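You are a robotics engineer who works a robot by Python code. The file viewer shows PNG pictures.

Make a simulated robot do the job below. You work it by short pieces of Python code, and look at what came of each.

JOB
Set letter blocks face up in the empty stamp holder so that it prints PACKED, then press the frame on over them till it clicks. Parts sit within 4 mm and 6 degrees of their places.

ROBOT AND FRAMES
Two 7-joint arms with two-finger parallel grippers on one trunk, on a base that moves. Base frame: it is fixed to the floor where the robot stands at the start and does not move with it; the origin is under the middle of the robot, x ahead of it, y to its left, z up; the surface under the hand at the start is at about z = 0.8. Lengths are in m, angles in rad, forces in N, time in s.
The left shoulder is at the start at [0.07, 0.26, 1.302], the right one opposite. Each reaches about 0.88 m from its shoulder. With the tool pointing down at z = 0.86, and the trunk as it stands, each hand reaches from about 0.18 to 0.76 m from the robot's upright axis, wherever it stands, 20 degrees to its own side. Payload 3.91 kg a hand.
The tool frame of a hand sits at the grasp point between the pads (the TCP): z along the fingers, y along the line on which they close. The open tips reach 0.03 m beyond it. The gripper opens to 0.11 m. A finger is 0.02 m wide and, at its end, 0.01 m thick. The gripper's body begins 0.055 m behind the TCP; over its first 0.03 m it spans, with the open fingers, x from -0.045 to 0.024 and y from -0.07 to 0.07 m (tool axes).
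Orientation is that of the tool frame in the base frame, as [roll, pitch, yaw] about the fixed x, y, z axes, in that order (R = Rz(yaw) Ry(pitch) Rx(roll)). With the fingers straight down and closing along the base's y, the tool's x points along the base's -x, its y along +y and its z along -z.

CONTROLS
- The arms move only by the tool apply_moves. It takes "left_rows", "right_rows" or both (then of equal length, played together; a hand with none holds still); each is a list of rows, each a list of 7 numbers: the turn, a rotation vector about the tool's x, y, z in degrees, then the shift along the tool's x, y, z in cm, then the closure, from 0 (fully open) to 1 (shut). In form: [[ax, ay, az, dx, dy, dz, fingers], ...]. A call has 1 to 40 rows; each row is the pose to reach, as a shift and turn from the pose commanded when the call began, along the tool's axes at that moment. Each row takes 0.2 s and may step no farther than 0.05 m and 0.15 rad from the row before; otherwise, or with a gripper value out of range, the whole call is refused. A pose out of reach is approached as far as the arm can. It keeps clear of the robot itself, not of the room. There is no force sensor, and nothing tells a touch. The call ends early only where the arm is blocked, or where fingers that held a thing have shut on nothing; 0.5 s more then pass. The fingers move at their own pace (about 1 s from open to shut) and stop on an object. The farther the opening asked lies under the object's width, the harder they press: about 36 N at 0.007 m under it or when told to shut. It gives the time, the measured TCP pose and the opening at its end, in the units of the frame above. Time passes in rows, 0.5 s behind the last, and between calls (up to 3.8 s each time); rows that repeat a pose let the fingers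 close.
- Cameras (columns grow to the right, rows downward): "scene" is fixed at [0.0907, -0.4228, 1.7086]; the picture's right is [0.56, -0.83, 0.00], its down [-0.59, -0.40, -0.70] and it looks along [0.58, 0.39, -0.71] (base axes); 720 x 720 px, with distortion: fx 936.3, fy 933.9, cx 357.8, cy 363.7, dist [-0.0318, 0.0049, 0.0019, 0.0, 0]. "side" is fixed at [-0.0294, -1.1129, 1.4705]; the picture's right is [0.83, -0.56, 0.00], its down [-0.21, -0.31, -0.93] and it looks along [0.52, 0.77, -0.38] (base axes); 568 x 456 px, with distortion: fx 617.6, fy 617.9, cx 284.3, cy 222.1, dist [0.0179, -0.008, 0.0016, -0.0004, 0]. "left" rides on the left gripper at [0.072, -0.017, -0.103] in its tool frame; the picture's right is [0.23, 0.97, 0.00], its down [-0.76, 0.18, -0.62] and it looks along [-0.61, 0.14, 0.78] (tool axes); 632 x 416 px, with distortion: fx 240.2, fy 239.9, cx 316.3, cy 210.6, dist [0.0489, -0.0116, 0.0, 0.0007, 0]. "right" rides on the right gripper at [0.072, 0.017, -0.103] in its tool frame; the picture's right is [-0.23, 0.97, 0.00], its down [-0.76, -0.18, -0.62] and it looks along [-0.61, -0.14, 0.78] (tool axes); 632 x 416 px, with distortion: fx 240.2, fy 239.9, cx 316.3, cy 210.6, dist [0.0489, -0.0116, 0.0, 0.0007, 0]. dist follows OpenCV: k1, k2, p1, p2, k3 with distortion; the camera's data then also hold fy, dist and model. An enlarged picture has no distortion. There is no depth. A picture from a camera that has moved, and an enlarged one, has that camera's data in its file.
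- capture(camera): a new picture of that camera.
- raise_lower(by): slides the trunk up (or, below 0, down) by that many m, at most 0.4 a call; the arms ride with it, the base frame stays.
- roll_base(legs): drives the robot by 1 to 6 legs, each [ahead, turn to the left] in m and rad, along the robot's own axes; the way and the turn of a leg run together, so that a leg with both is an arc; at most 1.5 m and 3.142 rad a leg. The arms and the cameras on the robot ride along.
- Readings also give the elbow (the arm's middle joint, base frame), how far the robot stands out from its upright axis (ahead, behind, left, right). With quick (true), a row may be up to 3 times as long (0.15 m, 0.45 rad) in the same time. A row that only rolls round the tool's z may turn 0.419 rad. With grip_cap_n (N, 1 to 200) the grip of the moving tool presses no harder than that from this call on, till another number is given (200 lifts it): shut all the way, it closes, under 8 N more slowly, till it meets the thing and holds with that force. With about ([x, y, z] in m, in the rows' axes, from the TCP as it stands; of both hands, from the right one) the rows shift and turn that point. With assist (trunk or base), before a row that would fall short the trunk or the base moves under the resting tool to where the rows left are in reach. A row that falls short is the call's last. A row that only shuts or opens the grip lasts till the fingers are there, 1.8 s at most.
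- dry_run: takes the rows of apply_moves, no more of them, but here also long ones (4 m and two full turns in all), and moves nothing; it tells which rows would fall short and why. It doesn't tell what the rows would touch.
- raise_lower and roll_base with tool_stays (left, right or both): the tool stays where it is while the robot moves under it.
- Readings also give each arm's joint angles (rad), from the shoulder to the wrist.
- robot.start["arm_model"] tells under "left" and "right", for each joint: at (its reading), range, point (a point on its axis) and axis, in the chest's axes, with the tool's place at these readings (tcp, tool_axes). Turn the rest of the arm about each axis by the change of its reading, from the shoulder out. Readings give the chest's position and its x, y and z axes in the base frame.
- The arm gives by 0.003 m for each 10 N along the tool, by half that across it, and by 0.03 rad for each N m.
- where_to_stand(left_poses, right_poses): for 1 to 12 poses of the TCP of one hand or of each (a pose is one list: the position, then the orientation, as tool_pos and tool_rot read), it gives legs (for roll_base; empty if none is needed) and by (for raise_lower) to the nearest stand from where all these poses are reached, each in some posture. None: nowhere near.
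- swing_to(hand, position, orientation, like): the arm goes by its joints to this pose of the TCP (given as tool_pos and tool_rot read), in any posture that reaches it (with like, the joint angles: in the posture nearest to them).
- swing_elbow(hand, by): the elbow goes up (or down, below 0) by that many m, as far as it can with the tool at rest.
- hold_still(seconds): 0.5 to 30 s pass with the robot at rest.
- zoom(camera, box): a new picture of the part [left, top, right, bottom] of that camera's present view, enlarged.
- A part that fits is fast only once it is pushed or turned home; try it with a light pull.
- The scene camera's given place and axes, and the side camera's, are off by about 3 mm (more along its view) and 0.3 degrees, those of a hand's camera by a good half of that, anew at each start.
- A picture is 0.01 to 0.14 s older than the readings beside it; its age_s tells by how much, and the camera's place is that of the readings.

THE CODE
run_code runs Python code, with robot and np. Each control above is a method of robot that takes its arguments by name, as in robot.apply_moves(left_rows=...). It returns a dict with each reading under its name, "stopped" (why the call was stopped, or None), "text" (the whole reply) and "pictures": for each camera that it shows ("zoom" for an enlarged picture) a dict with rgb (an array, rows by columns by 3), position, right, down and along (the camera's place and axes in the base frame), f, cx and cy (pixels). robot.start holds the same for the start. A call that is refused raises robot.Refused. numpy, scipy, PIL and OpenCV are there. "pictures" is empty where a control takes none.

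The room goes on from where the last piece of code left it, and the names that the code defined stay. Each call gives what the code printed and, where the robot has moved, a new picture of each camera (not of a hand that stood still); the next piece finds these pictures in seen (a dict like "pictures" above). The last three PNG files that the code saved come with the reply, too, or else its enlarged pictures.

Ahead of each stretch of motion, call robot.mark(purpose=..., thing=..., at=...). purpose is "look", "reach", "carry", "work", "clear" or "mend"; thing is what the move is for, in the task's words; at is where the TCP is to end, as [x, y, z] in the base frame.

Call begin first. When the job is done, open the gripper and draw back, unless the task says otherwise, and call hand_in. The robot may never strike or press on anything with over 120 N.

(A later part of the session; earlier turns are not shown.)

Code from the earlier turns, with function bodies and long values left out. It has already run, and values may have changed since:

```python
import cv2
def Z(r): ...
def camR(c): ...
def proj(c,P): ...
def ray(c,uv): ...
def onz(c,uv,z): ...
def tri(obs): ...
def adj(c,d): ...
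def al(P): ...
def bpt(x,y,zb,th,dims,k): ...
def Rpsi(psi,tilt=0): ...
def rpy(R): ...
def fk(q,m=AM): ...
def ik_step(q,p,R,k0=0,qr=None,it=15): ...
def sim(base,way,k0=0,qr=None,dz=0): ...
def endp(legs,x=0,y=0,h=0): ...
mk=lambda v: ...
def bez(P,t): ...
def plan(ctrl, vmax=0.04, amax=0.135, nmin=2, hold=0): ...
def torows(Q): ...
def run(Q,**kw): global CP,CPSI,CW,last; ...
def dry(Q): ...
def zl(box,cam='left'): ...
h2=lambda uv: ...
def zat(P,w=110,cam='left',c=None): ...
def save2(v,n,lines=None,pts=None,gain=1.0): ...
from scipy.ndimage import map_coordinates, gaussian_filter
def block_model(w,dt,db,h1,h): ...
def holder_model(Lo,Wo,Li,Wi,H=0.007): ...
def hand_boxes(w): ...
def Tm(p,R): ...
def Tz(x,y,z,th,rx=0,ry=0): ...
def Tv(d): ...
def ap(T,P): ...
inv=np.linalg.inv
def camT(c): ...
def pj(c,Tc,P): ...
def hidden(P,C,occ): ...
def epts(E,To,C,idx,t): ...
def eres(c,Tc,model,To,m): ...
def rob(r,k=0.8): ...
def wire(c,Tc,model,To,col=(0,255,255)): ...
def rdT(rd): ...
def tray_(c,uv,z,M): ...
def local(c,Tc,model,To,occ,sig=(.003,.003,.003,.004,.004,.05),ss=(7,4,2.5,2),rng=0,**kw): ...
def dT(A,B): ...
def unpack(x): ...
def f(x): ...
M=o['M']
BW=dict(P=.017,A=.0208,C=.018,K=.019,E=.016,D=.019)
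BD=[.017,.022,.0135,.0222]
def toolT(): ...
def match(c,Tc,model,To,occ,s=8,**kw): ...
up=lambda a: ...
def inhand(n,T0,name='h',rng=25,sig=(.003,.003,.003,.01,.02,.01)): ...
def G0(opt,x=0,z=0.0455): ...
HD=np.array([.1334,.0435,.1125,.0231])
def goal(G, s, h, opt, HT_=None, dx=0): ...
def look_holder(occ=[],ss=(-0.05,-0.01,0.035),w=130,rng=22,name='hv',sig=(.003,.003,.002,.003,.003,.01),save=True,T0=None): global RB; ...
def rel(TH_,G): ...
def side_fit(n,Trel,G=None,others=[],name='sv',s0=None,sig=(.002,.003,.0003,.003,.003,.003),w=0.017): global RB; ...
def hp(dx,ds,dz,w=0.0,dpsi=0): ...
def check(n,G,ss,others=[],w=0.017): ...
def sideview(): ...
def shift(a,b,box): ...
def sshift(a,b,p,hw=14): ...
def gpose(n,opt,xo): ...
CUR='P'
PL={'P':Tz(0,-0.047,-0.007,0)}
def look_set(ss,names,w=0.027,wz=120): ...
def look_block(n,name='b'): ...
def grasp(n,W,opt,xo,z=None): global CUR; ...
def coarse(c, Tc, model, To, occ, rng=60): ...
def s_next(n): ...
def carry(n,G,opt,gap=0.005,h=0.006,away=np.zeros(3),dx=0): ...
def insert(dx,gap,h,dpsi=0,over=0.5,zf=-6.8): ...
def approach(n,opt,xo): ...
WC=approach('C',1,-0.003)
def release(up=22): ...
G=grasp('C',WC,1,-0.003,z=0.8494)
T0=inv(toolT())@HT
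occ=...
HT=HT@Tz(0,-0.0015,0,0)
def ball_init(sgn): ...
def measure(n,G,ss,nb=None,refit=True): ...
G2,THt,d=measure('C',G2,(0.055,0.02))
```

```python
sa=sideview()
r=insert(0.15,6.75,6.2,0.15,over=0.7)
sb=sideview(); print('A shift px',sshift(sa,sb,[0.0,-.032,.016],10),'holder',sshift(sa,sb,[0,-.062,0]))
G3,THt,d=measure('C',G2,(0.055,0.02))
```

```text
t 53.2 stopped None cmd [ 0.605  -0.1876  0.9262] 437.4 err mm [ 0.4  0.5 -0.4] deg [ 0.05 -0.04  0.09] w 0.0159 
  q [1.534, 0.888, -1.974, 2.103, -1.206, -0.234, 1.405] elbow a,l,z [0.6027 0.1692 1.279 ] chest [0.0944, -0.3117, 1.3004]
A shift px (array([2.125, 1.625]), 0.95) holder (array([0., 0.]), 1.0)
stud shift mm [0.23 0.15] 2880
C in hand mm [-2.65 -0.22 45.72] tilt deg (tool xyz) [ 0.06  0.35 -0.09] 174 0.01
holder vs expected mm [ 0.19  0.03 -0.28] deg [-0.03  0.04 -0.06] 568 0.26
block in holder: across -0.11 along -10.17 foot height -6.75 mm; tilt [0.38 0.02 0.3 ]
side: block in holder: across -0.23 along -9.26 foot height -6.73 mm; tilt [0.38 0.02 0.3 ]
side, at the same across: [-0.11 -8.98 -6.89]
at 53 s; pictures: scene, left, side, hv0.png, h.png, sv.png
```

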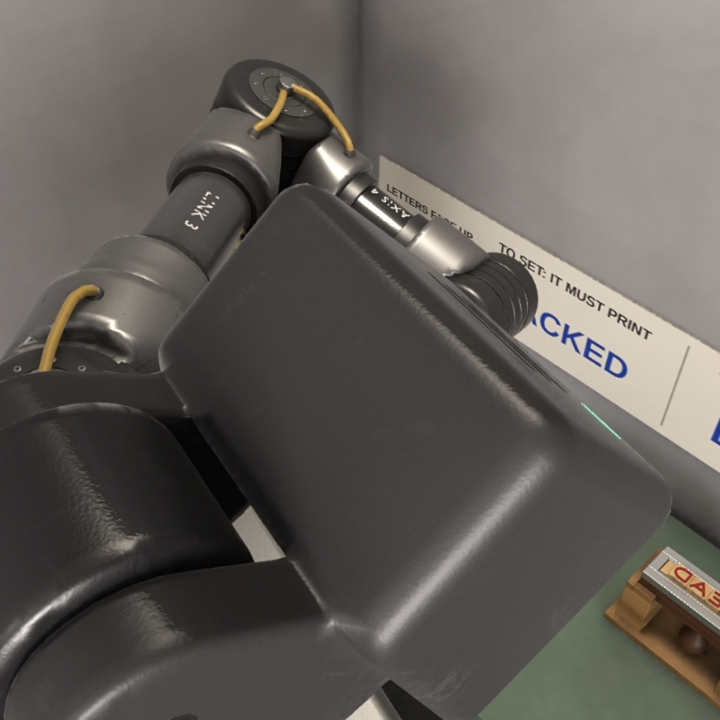

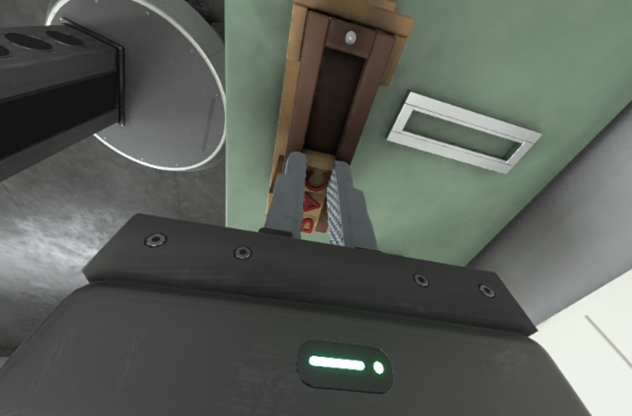

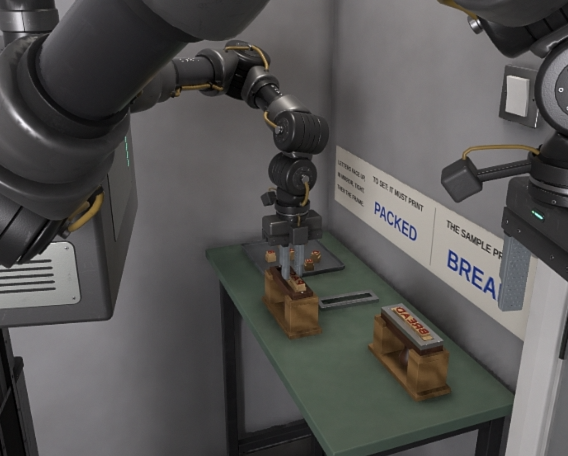

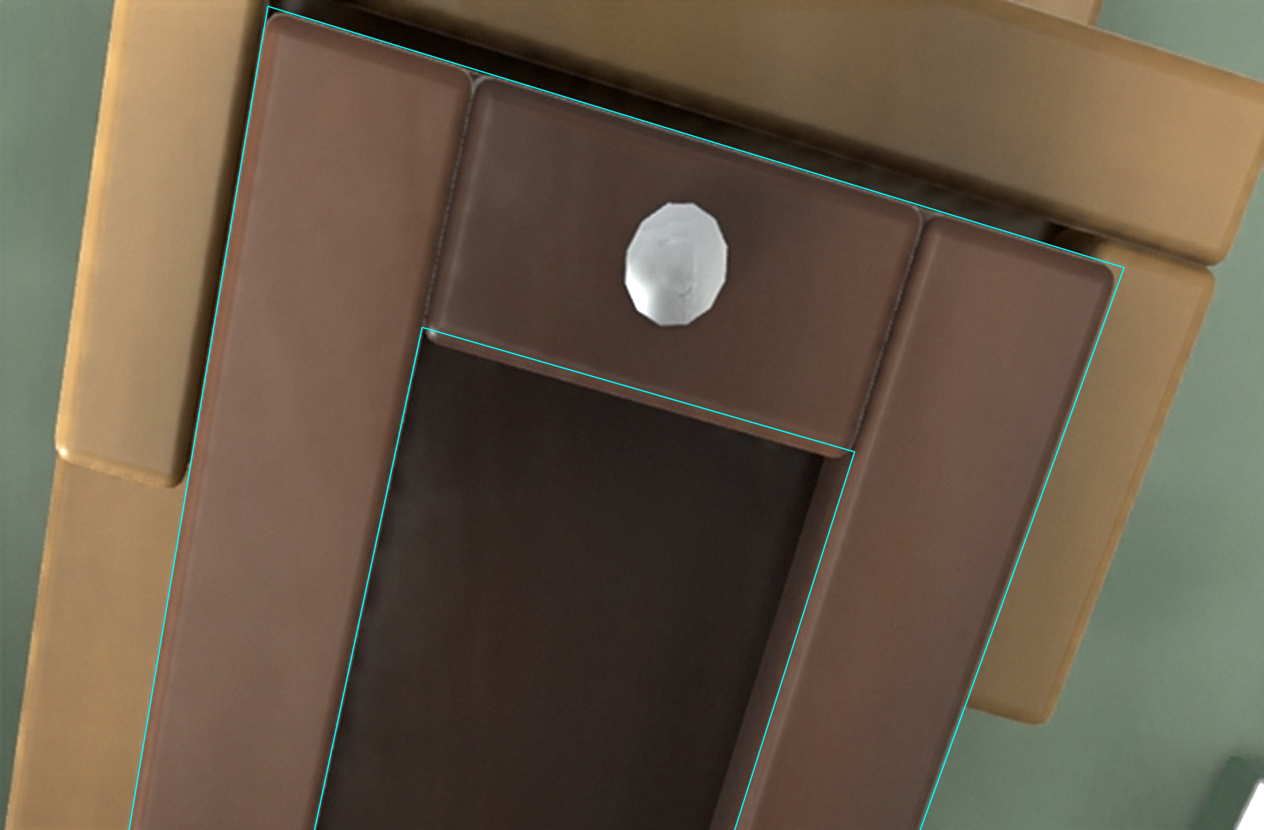

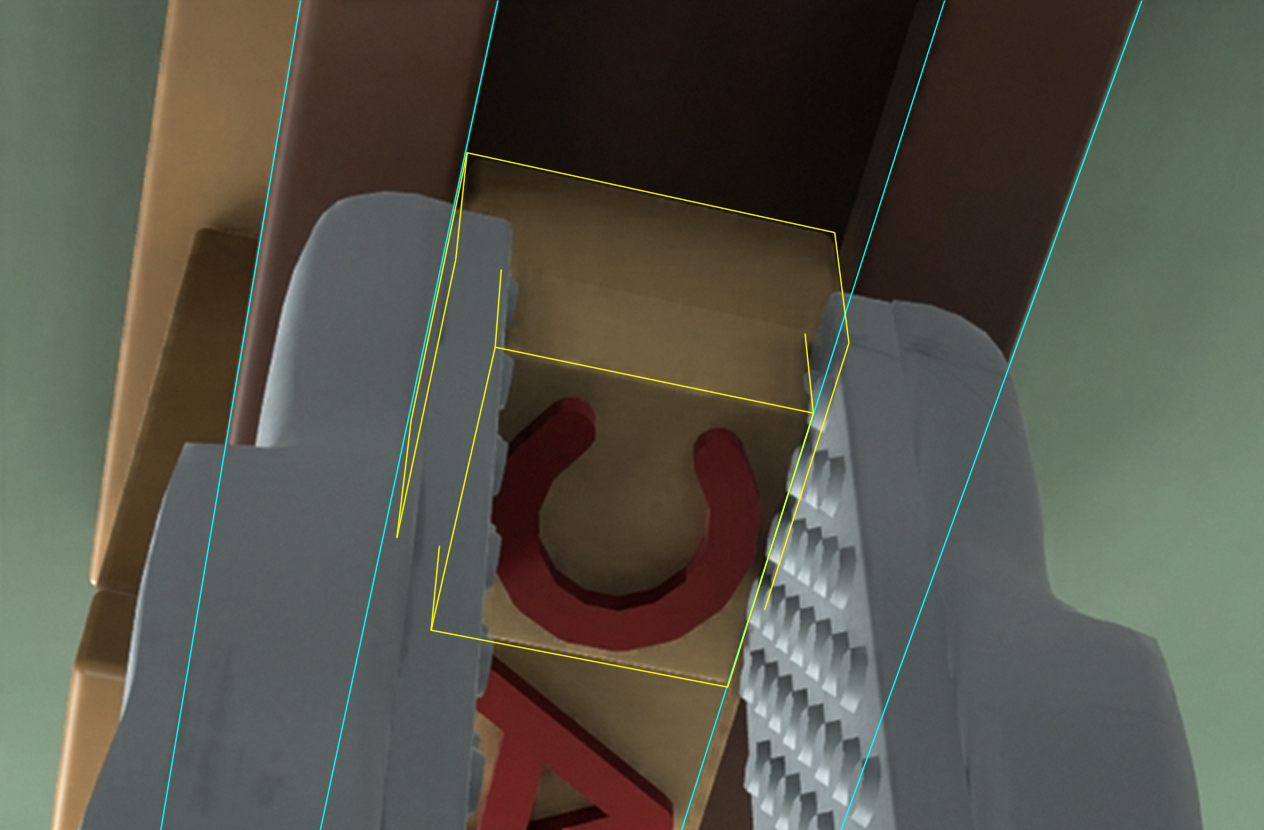

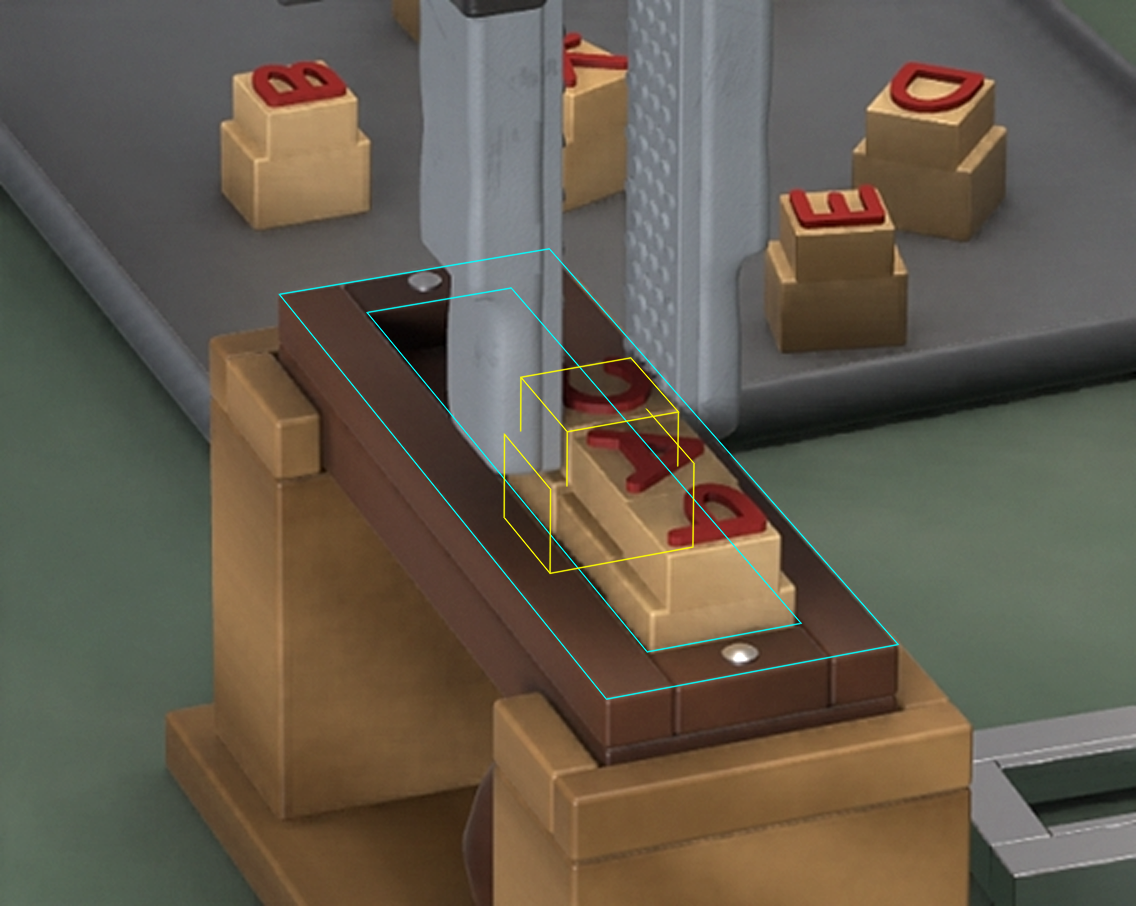

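```python
PL['A']=Tz(0.0005,-0.0289,-0.0072,0); PL['C']=Tz(0.0,-0.0095,-0.0072,0)
r=release()
def look_set(ss,names,w=0.028,wz=130):
    T0=ball_init(np.sign(ss[0]))
    occ=[(np.eye(4),hand_boxes(w),0.0005)]+[(T0@T,block_model(BW[k],*BD)[1],0.001) for k,T in PL.items()]
    THt,cs=look_holder(occ,ss=ss,save=False,w=wz,rng=0,T0=T0)
    for n in names:
        c=zat(ap(HT@PL[n],[0,0,.012]),115); c['nored']=True; mo=block_model(BW[n],*BD)
        oc=[(np.eye(4),hand_boxes(w),0.0),(THt,holder_model(*HD)[1],0.0001)]+[(THt@T,block_model(BW[k],*BD)[1],0.0) for k,T in PL.items() if k!=n]
        T,m=local(c,M,mo,THt@PL[n],oc,sig=(.002,.003,.00005,.001,.001,.02),rng=14,step=3); print(n,end=' '); rel(THt,T); PL[n]=inv(THt)@T
        save2(c,'set'+n,wire(c,M,mo,T,(255,255,0))+wire(c,M,holder_model(*HD),THt),gain=1.4)
    return THt
THt=look_set((0.055,0.02,-0.03),'C'); save2(sideview(),'ps',gain=1.3)
WK=approach('K',2,0.0025)
```

```text
t 54.7 stopped None cmd [ 0.605  -0.1876  0.9482] 437.4 err mm [0.4 1.3 0.1] deg [-0.06 -0.01  0.09] w 0.028 
  q [1.58, 0.897, -1.955, 2.14, -1.248, -0.195, 1.438] elbow a,l,z [0.6013 0.1717 1.2927] chest [0.0944, -0.3117, 1.3004]
stud shift mm [-0.24  1.19] 2268
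holder vs expected mm [-0.34  1.14  0.33] deg [-0.1   0.03 -0.06] 644 0.26
C block in holder: across 0.28 along -9.01 foot height -7.29 mm; tilt [-0.09 -0.06 -0.01]
t 57.2 stopped None cmd [0.7585 0.0433 0.8843] 457.1 err mm [0.1 2.5 0.1] deg [ 0.13 -0.08  0.1 ] w 0.0372 
  q [1.478, 1.166, -2.053, 1.328, -1.009, 0.093, 0.77] elbow a,l,z [0.5268 0.2485 1.2704] chest [0.0956, -0.311, 1.3019]
K vs expected mm [ 0.89 -2.4   0.15] deg [ 0.06 -0.01  0.23] 420
at 57 s; pictures: scene, left, side, setC.png, ps.png, b.png
```

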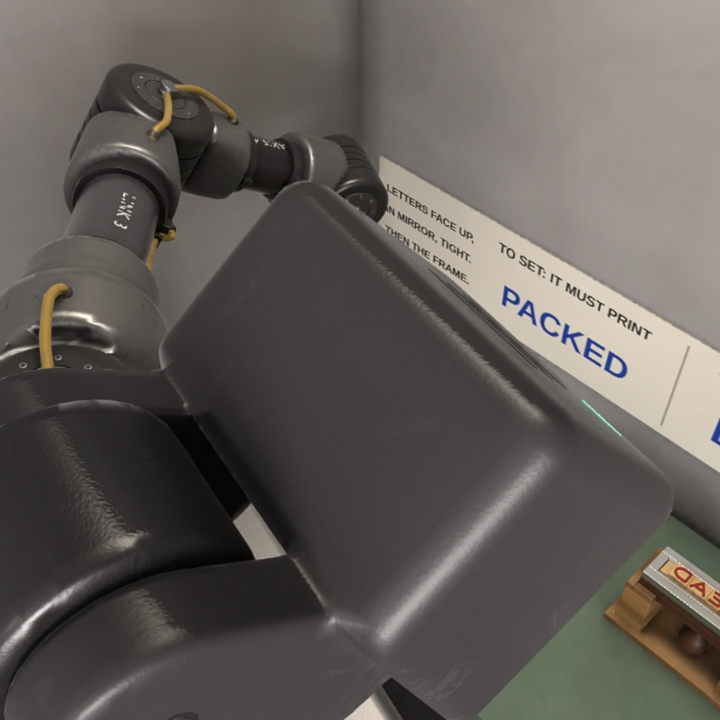

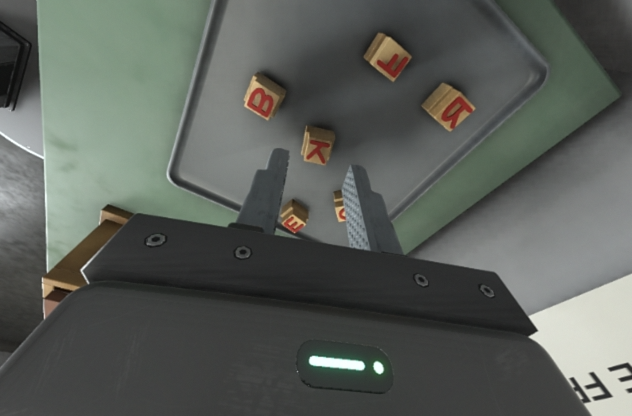

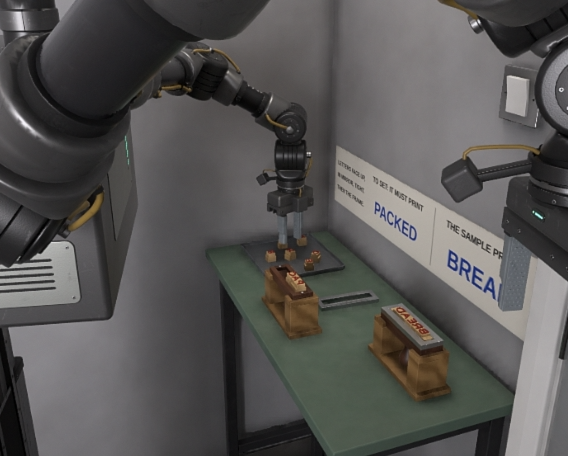

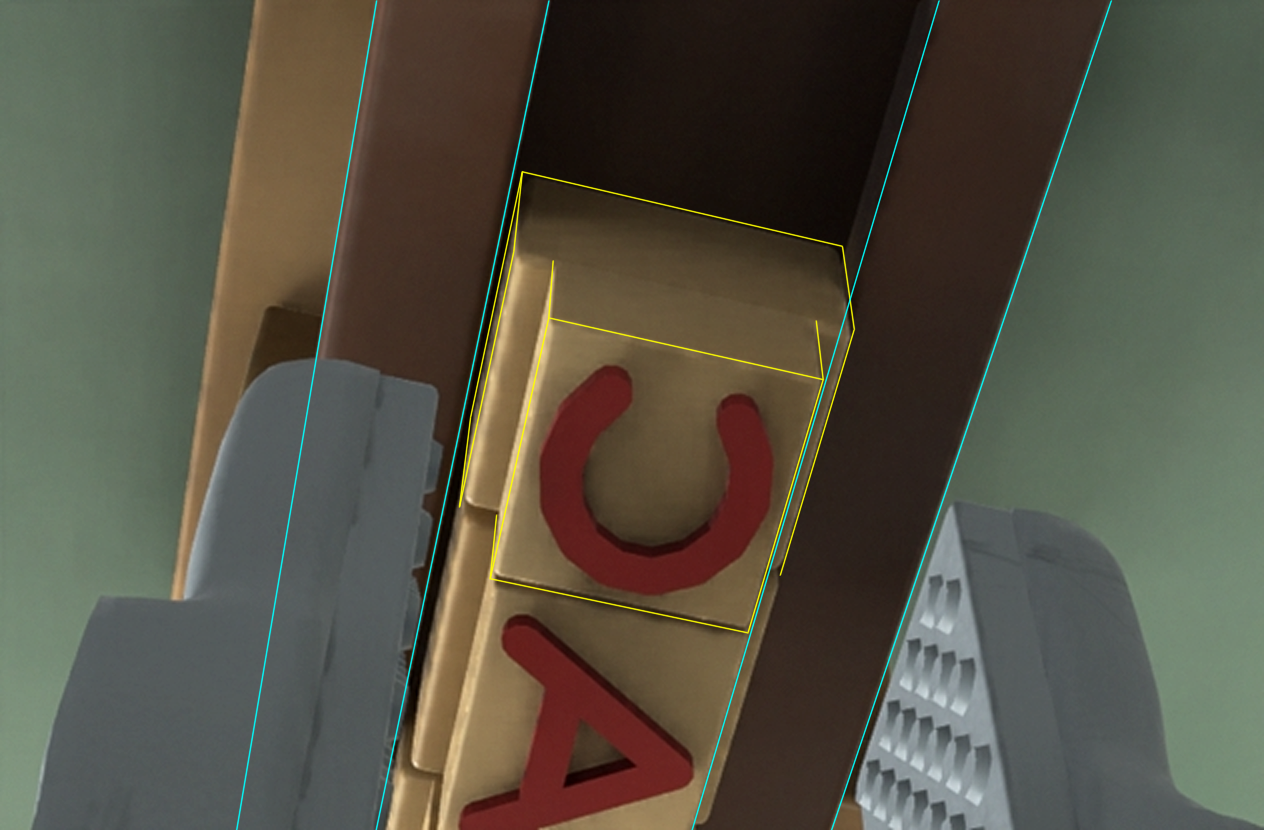

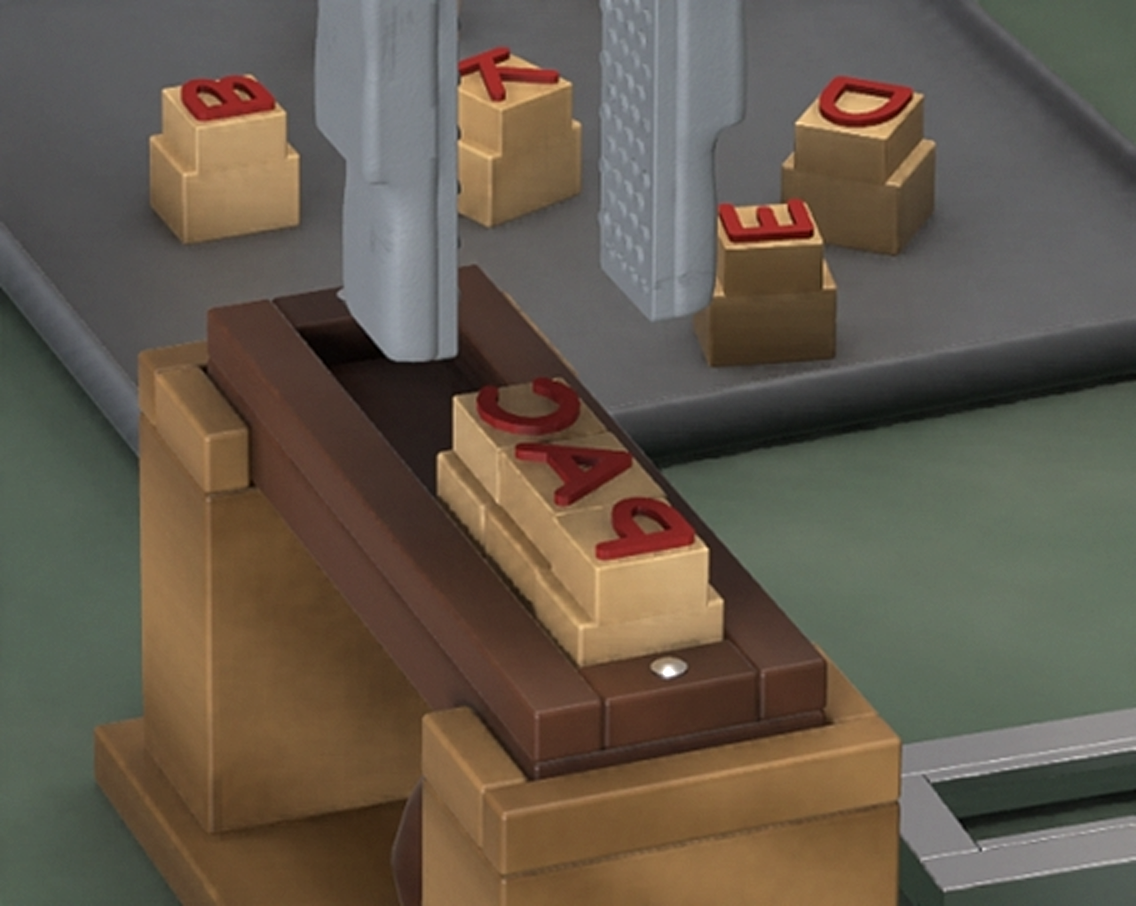

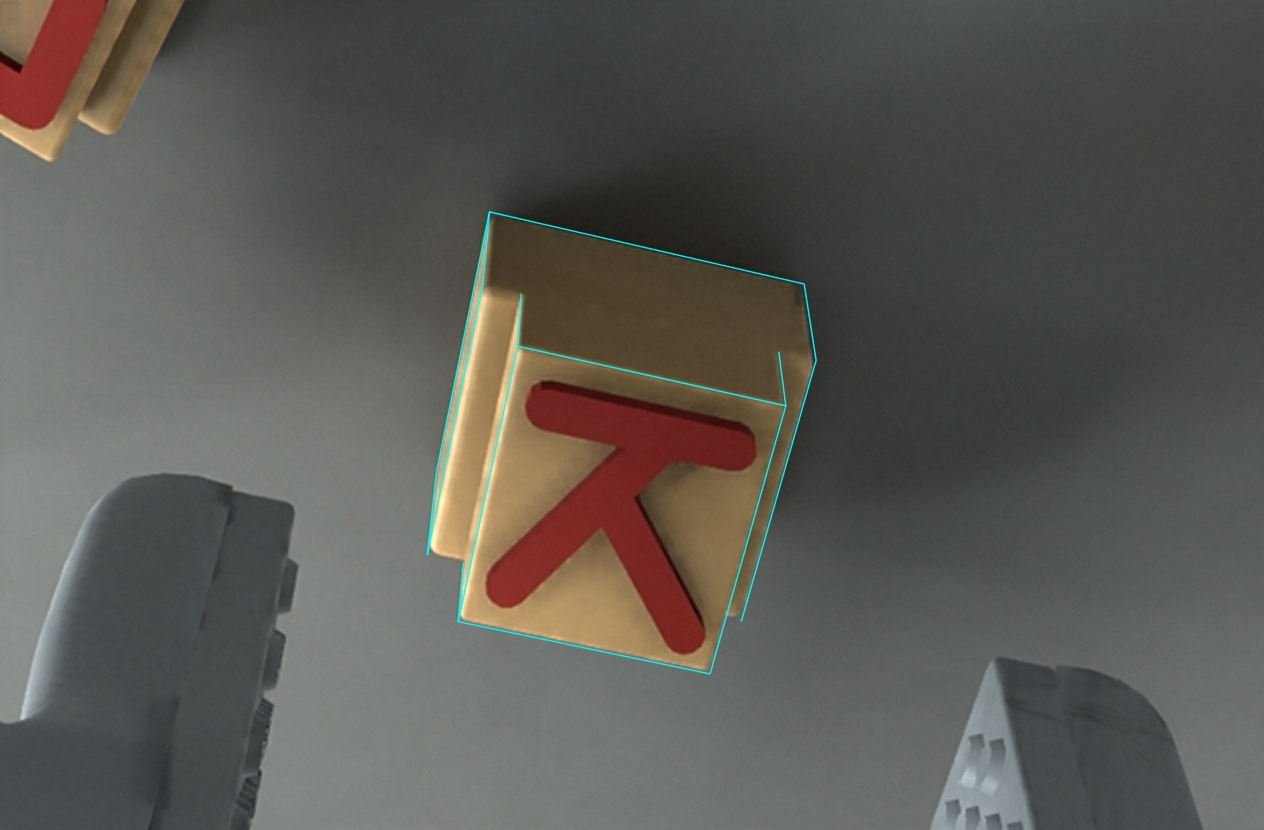

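```python
G=grasp('K',WK,2,0.0025,z=0.8494)
if 0.0145<last['left_gripper_width']<0.0175:
    r=carry('K',G,2,gap=0.0045)
    G2,THt,d=measure('K',G,(-0.055,-0.02,0.01),'C')
```

```text
t 59.6 stopped None cmd [0.7594 0.0409 0.8494] 457.4 err mm [ 1.6  0.7 -0.4] deg [ 0.11  0.05 -0.25] w 0.0159 
  q [1.381, 1.115, -2.047, 1.251, -0.925, 0.11, 0.766] elbow a,l,z [0.5416 0.234  1.2526] chest [0.0955, -0.3108, 1.3019]
K in hand mm [ 4.4  -0.02 46.56] tilt deg (tool xyz) [-0.05 -0.21 -0.06] 287 0.30
t 65.9 stopped None cmd [ 0.6104 -0.1623  0.9401] 257.3 err mm [-0.3  0.8 -0.2] deg [-0.14 -0.12  0.1 ] w 0.0159 
  q [1.689, 0.93, -2.162, 2.135, -1.103, -0.199, -1.777] elbow a,l,z [0.5914 0.1851 1.3119] chest [0.0957, -0.3107, 1.3018]
stud shift mm [-0.57 -0.35] 3823
K in hand mm [ 4.45 -0.02 46.5 ] tilt deg (tool xyz) [-0.04  0.01 -0.12] 283 0.25
holder vs expected mm [0.15 0.46 0.19] deg [-0.07 -0.01 -0.04] 464 0.02
block in holder: across -0.17 along 13.47 foot height 5.88 mm; tilt [0.05 0.06 0.16]
neighbour C block in holder: across 0.60 along -8.90 foot height -7.31 mm; tilt [-0.09 -0.03 -0.09]
gap mm 3.88
side: block in holder: across 0.18 along 14.45 foot height 5.91 mm; tilt [0.   0.02 0.16]
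side, at the same across: [-0.17 13.66  6.37]
at 66 s; pictures: scene, left, side, hv0.png, h.png, sv.png
```

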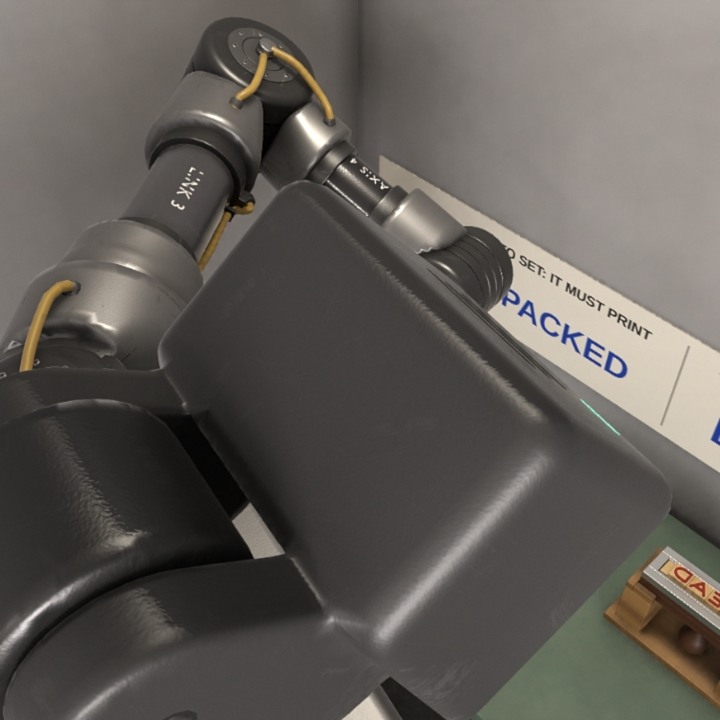

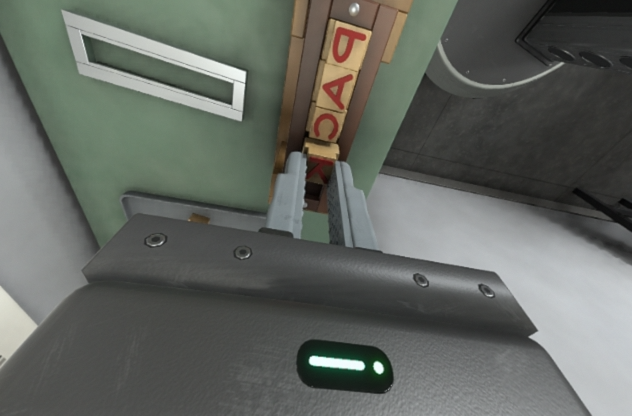

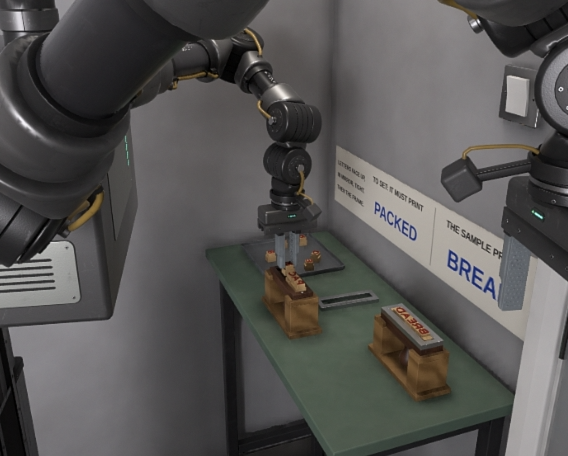

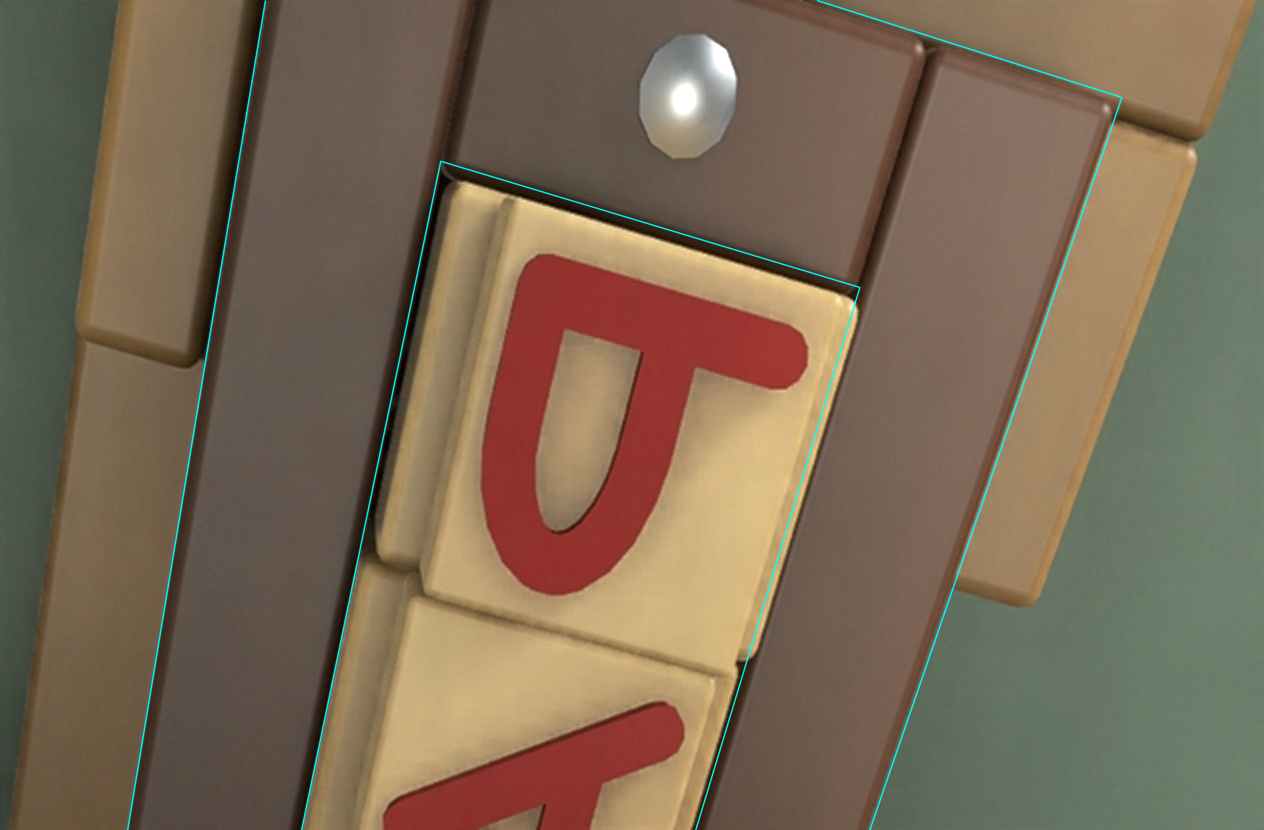

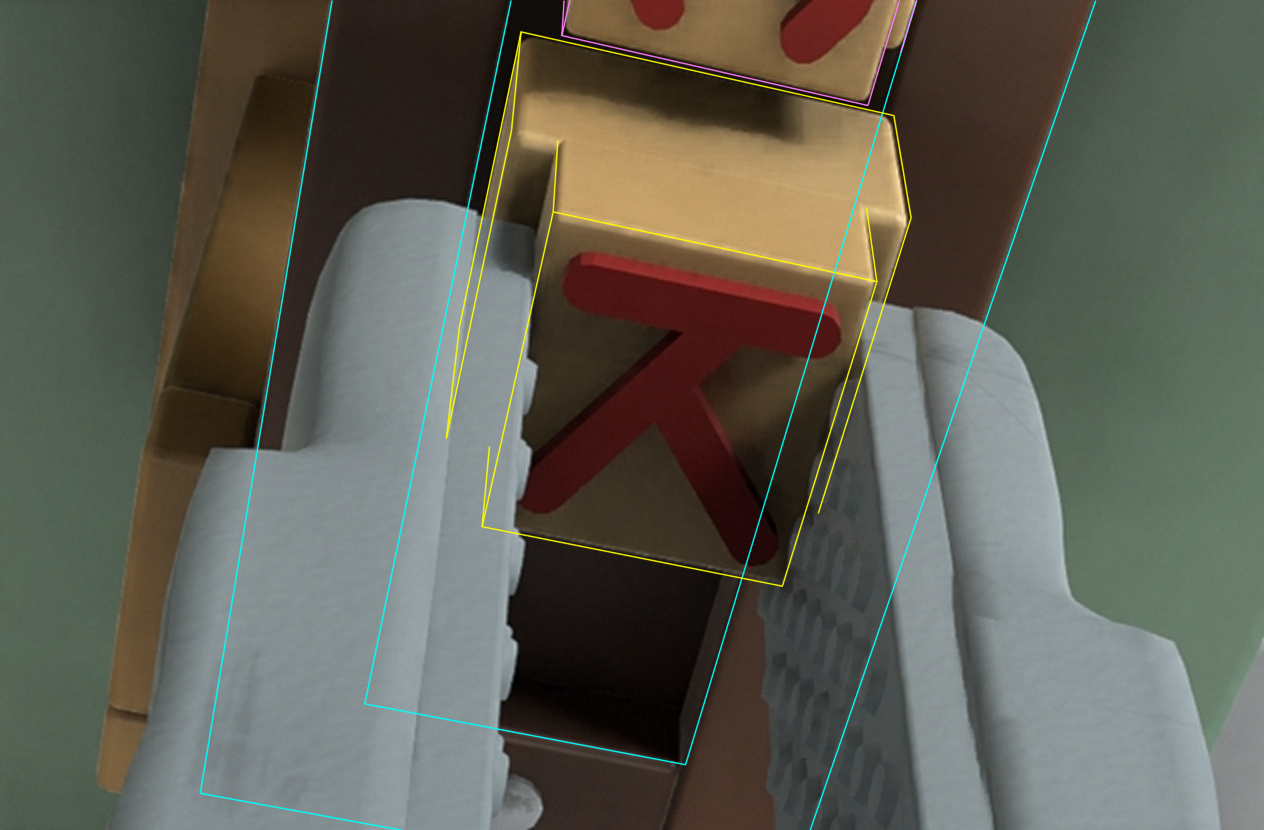

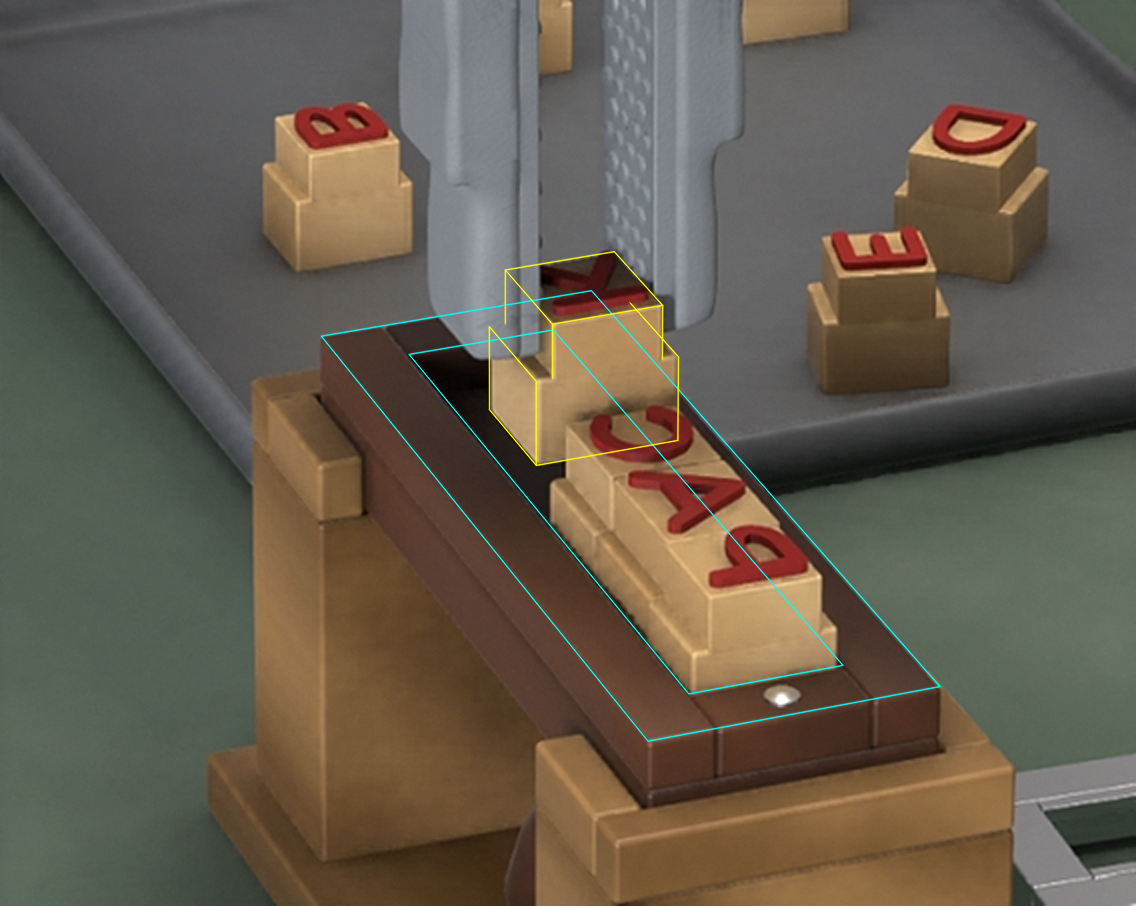

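```python
sa=sideview()
r=insert(0.25,3.9,6.0,-0.1,over=1.0)
sb=sideview(); print('C shift px',sshift(sa,sb,[0.0,-.014,.016],9),'A',sshift(sa,sb,[0.0,-.032,.016],10),'holder',sshift(sa,sb,[0,-.062,0]))
G3,THt,d=measure('K',G2,(-0.055,-0.02,0.01),'C',refit=False)
```

```text
t 67.4 stopped None cmd [ 0.6096 -0.1672  0.9273] 257.2 err mm [ 1.9  1.4 -0.8] deg [-0.11 -0.24 -0.26] w 0.0159 
  q [1.653, 0.911, -2.162, 2.112, -1.082, -0.22, -1.791] elbow a,l,z [0.5965 0.1772 1.3063] chest [0.0956, -0.3109, 1.3018]
C shift px (array([1.75 , 0.875]), 0.97) A (array([0.75, 0.  ]), 0.99) holder (array([ 0.25 , -0.125]), 1.0)
stud shift mm [ 0.25 -0.7 ] 3006
K in hand mm [ 4.39  0.01 46.53] tilt deg (tool xyz) [-0.1   0.03 -0.16] 211 0.48
holder vs expected mm [ 0.16 -0.67 -0.06] deg [-0.09 -0.    0.16] 424 0.01
block in holder: across 0.10 along 9.72 foot height -6.67 mm; tilt [ 0.07  0.04 -0.14]
neighbour C block in holder: across 0.69 along -9.34 foot height -7.30 mm; tilt [-0.09 -0.02  0.07]
gap mm 0.56
side: block in holder: across 0.60 along 10.85 foot height -6.64 mm; tilt [ 0.07  0.04 -0.15]
side, at the same across: [ 0.1   9.69 -5.96]
at 67 s; pictures: scene, left, side, hv0.png, h.png, sv.png
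```

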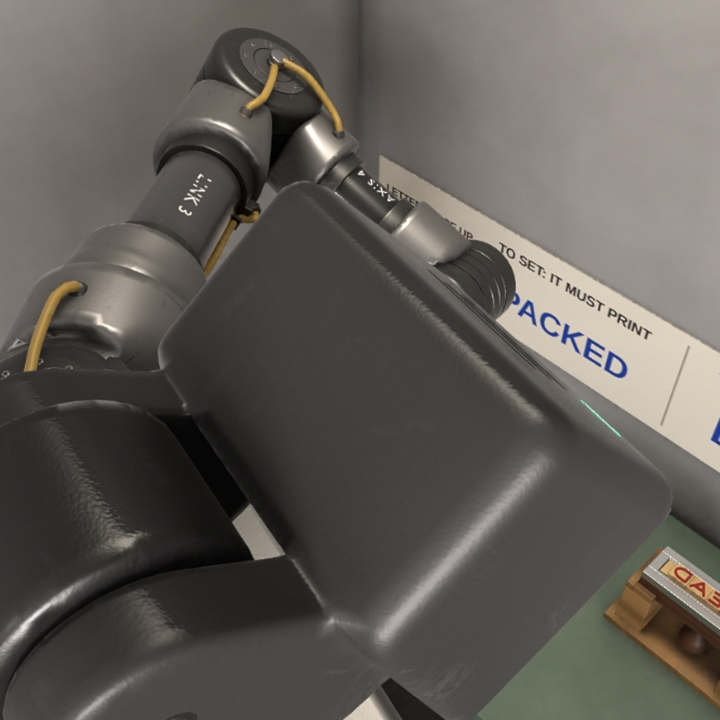

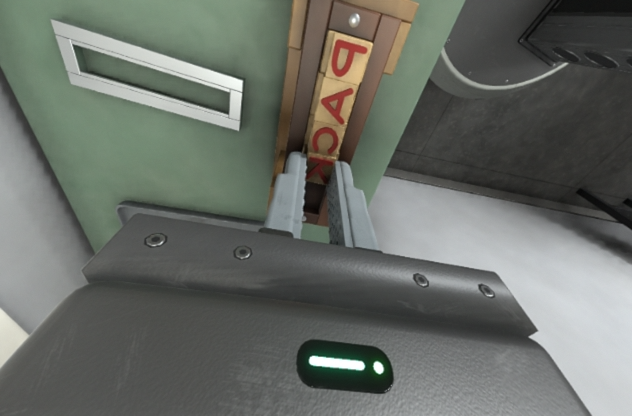

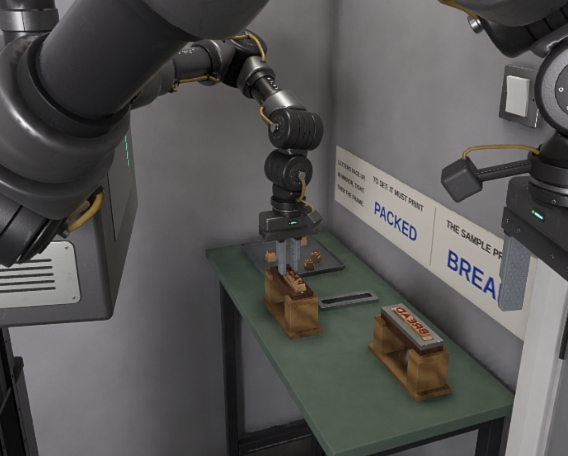

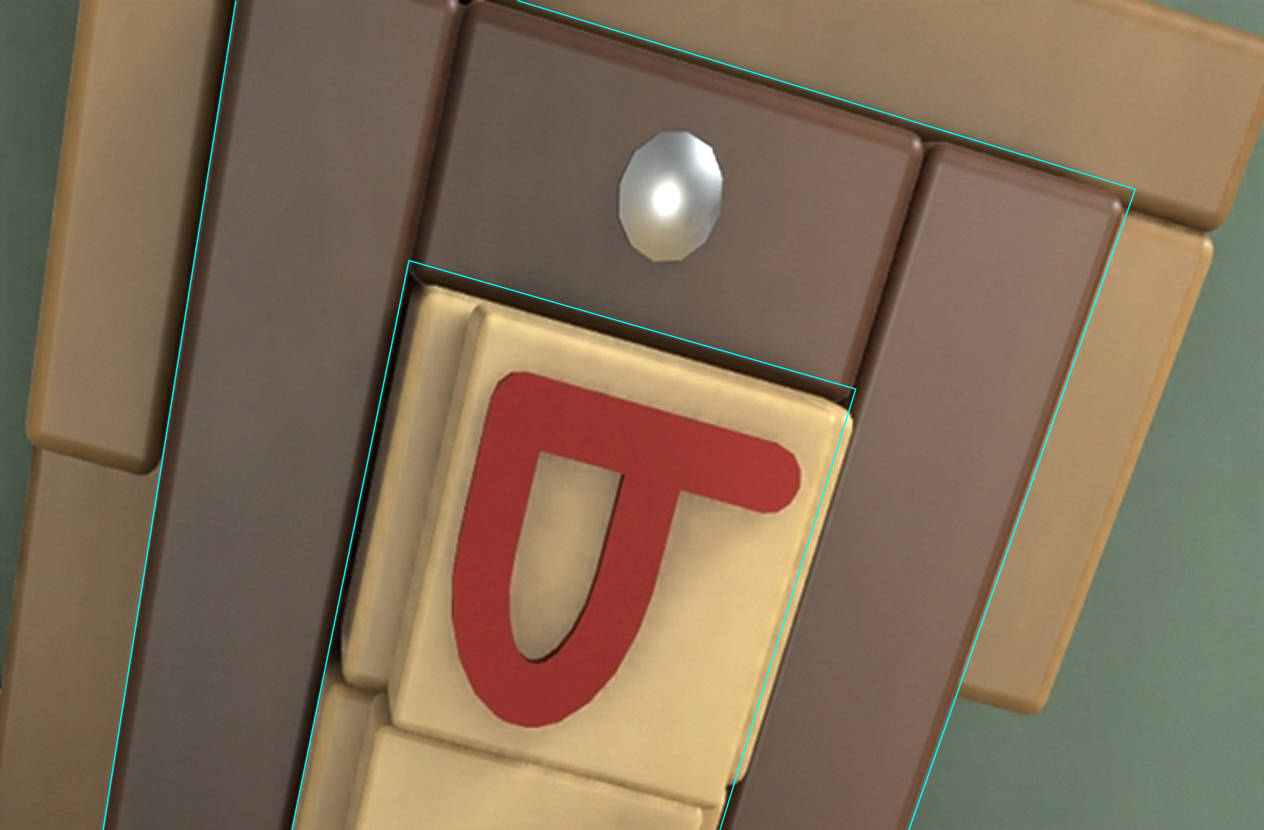

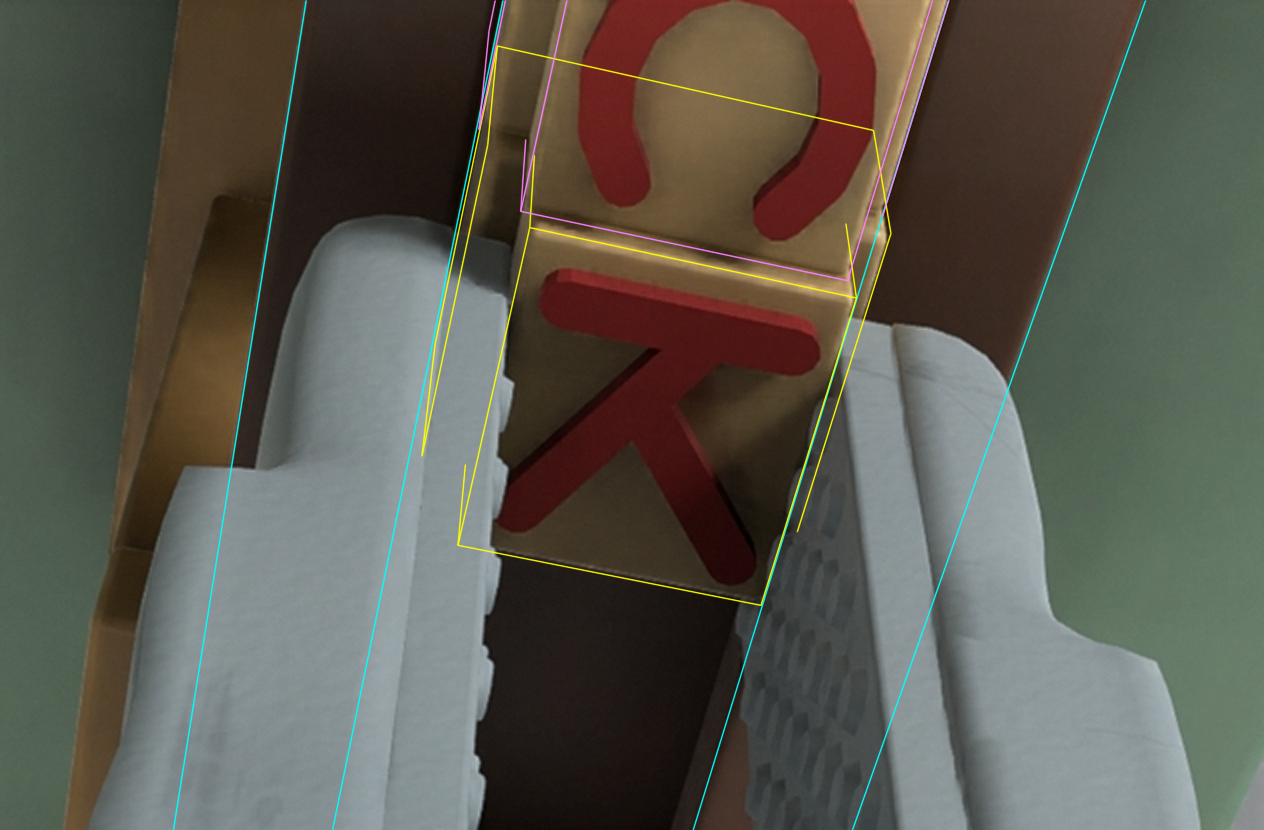

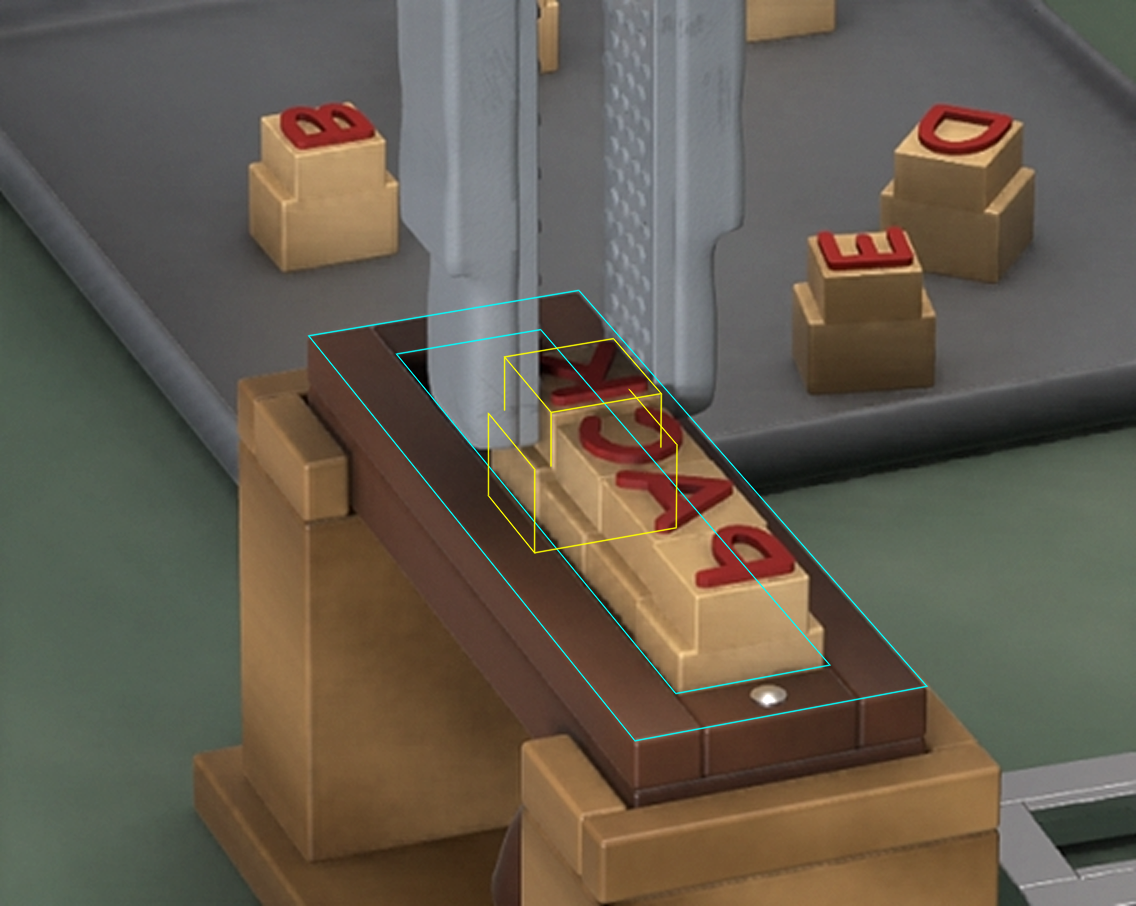

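```python
PL['C']=Tz(0.0005,-0.0096,-0.0072,0); PL['K']=Tz(0.0,0.0092,-0.0072,0)
r=release()
THt=look_set((-0.055,-0.02,0.01,0.05),'K'); save2(sideview(),'ps',gain=1.3)
WE=approach('E',2,0.0037)
```

```text
t 69.0 stopped None cmd [ 0.6096 -0.1672  0.9493] 257.2 err mm [0.1 1.6 0.4] deg [-0.17 -0.23 -0.26] w 0.028 
  q [1.726, 0.918, -2.176, 2.15, -1.108, -0.178, -1.758] elbow a,l,z [0.5929 0.1816 1.3216] chest [0.0946, -0.3096, 1.301]
stud shift mm [-0.04 -0.5 ] 2274
holder vs expected mm [-0.19 -0.45 -0.08] deg [-0.09 -0.    0.21] 555 0.11
K block in holder: across 0.30 along 9.57 foot height -7.21 mm; tilt [0.   0.04 0.18]
t 71.3 stopped None cmd [ 0.7641 -0.0249  0.8843] 244.8 err mm [-1.1  1.6 -1.1] deg [-0.19 -0.01 -0.25] w 0.035 
  q [1.56, 1.038, -2.185, 1.398, -0.953, 0.098, -2.745] elbow a,l,z [0.5654 0.2147 1.2811] chest [0.0947, -0.3096, 1.301]
E vs expected mm [ 1.51 -0.49  1.09] deg [0.2  0.1  0.34] 398
at 71 s; pictures: scene, left, side, setK.png, ps.png, b.png
```

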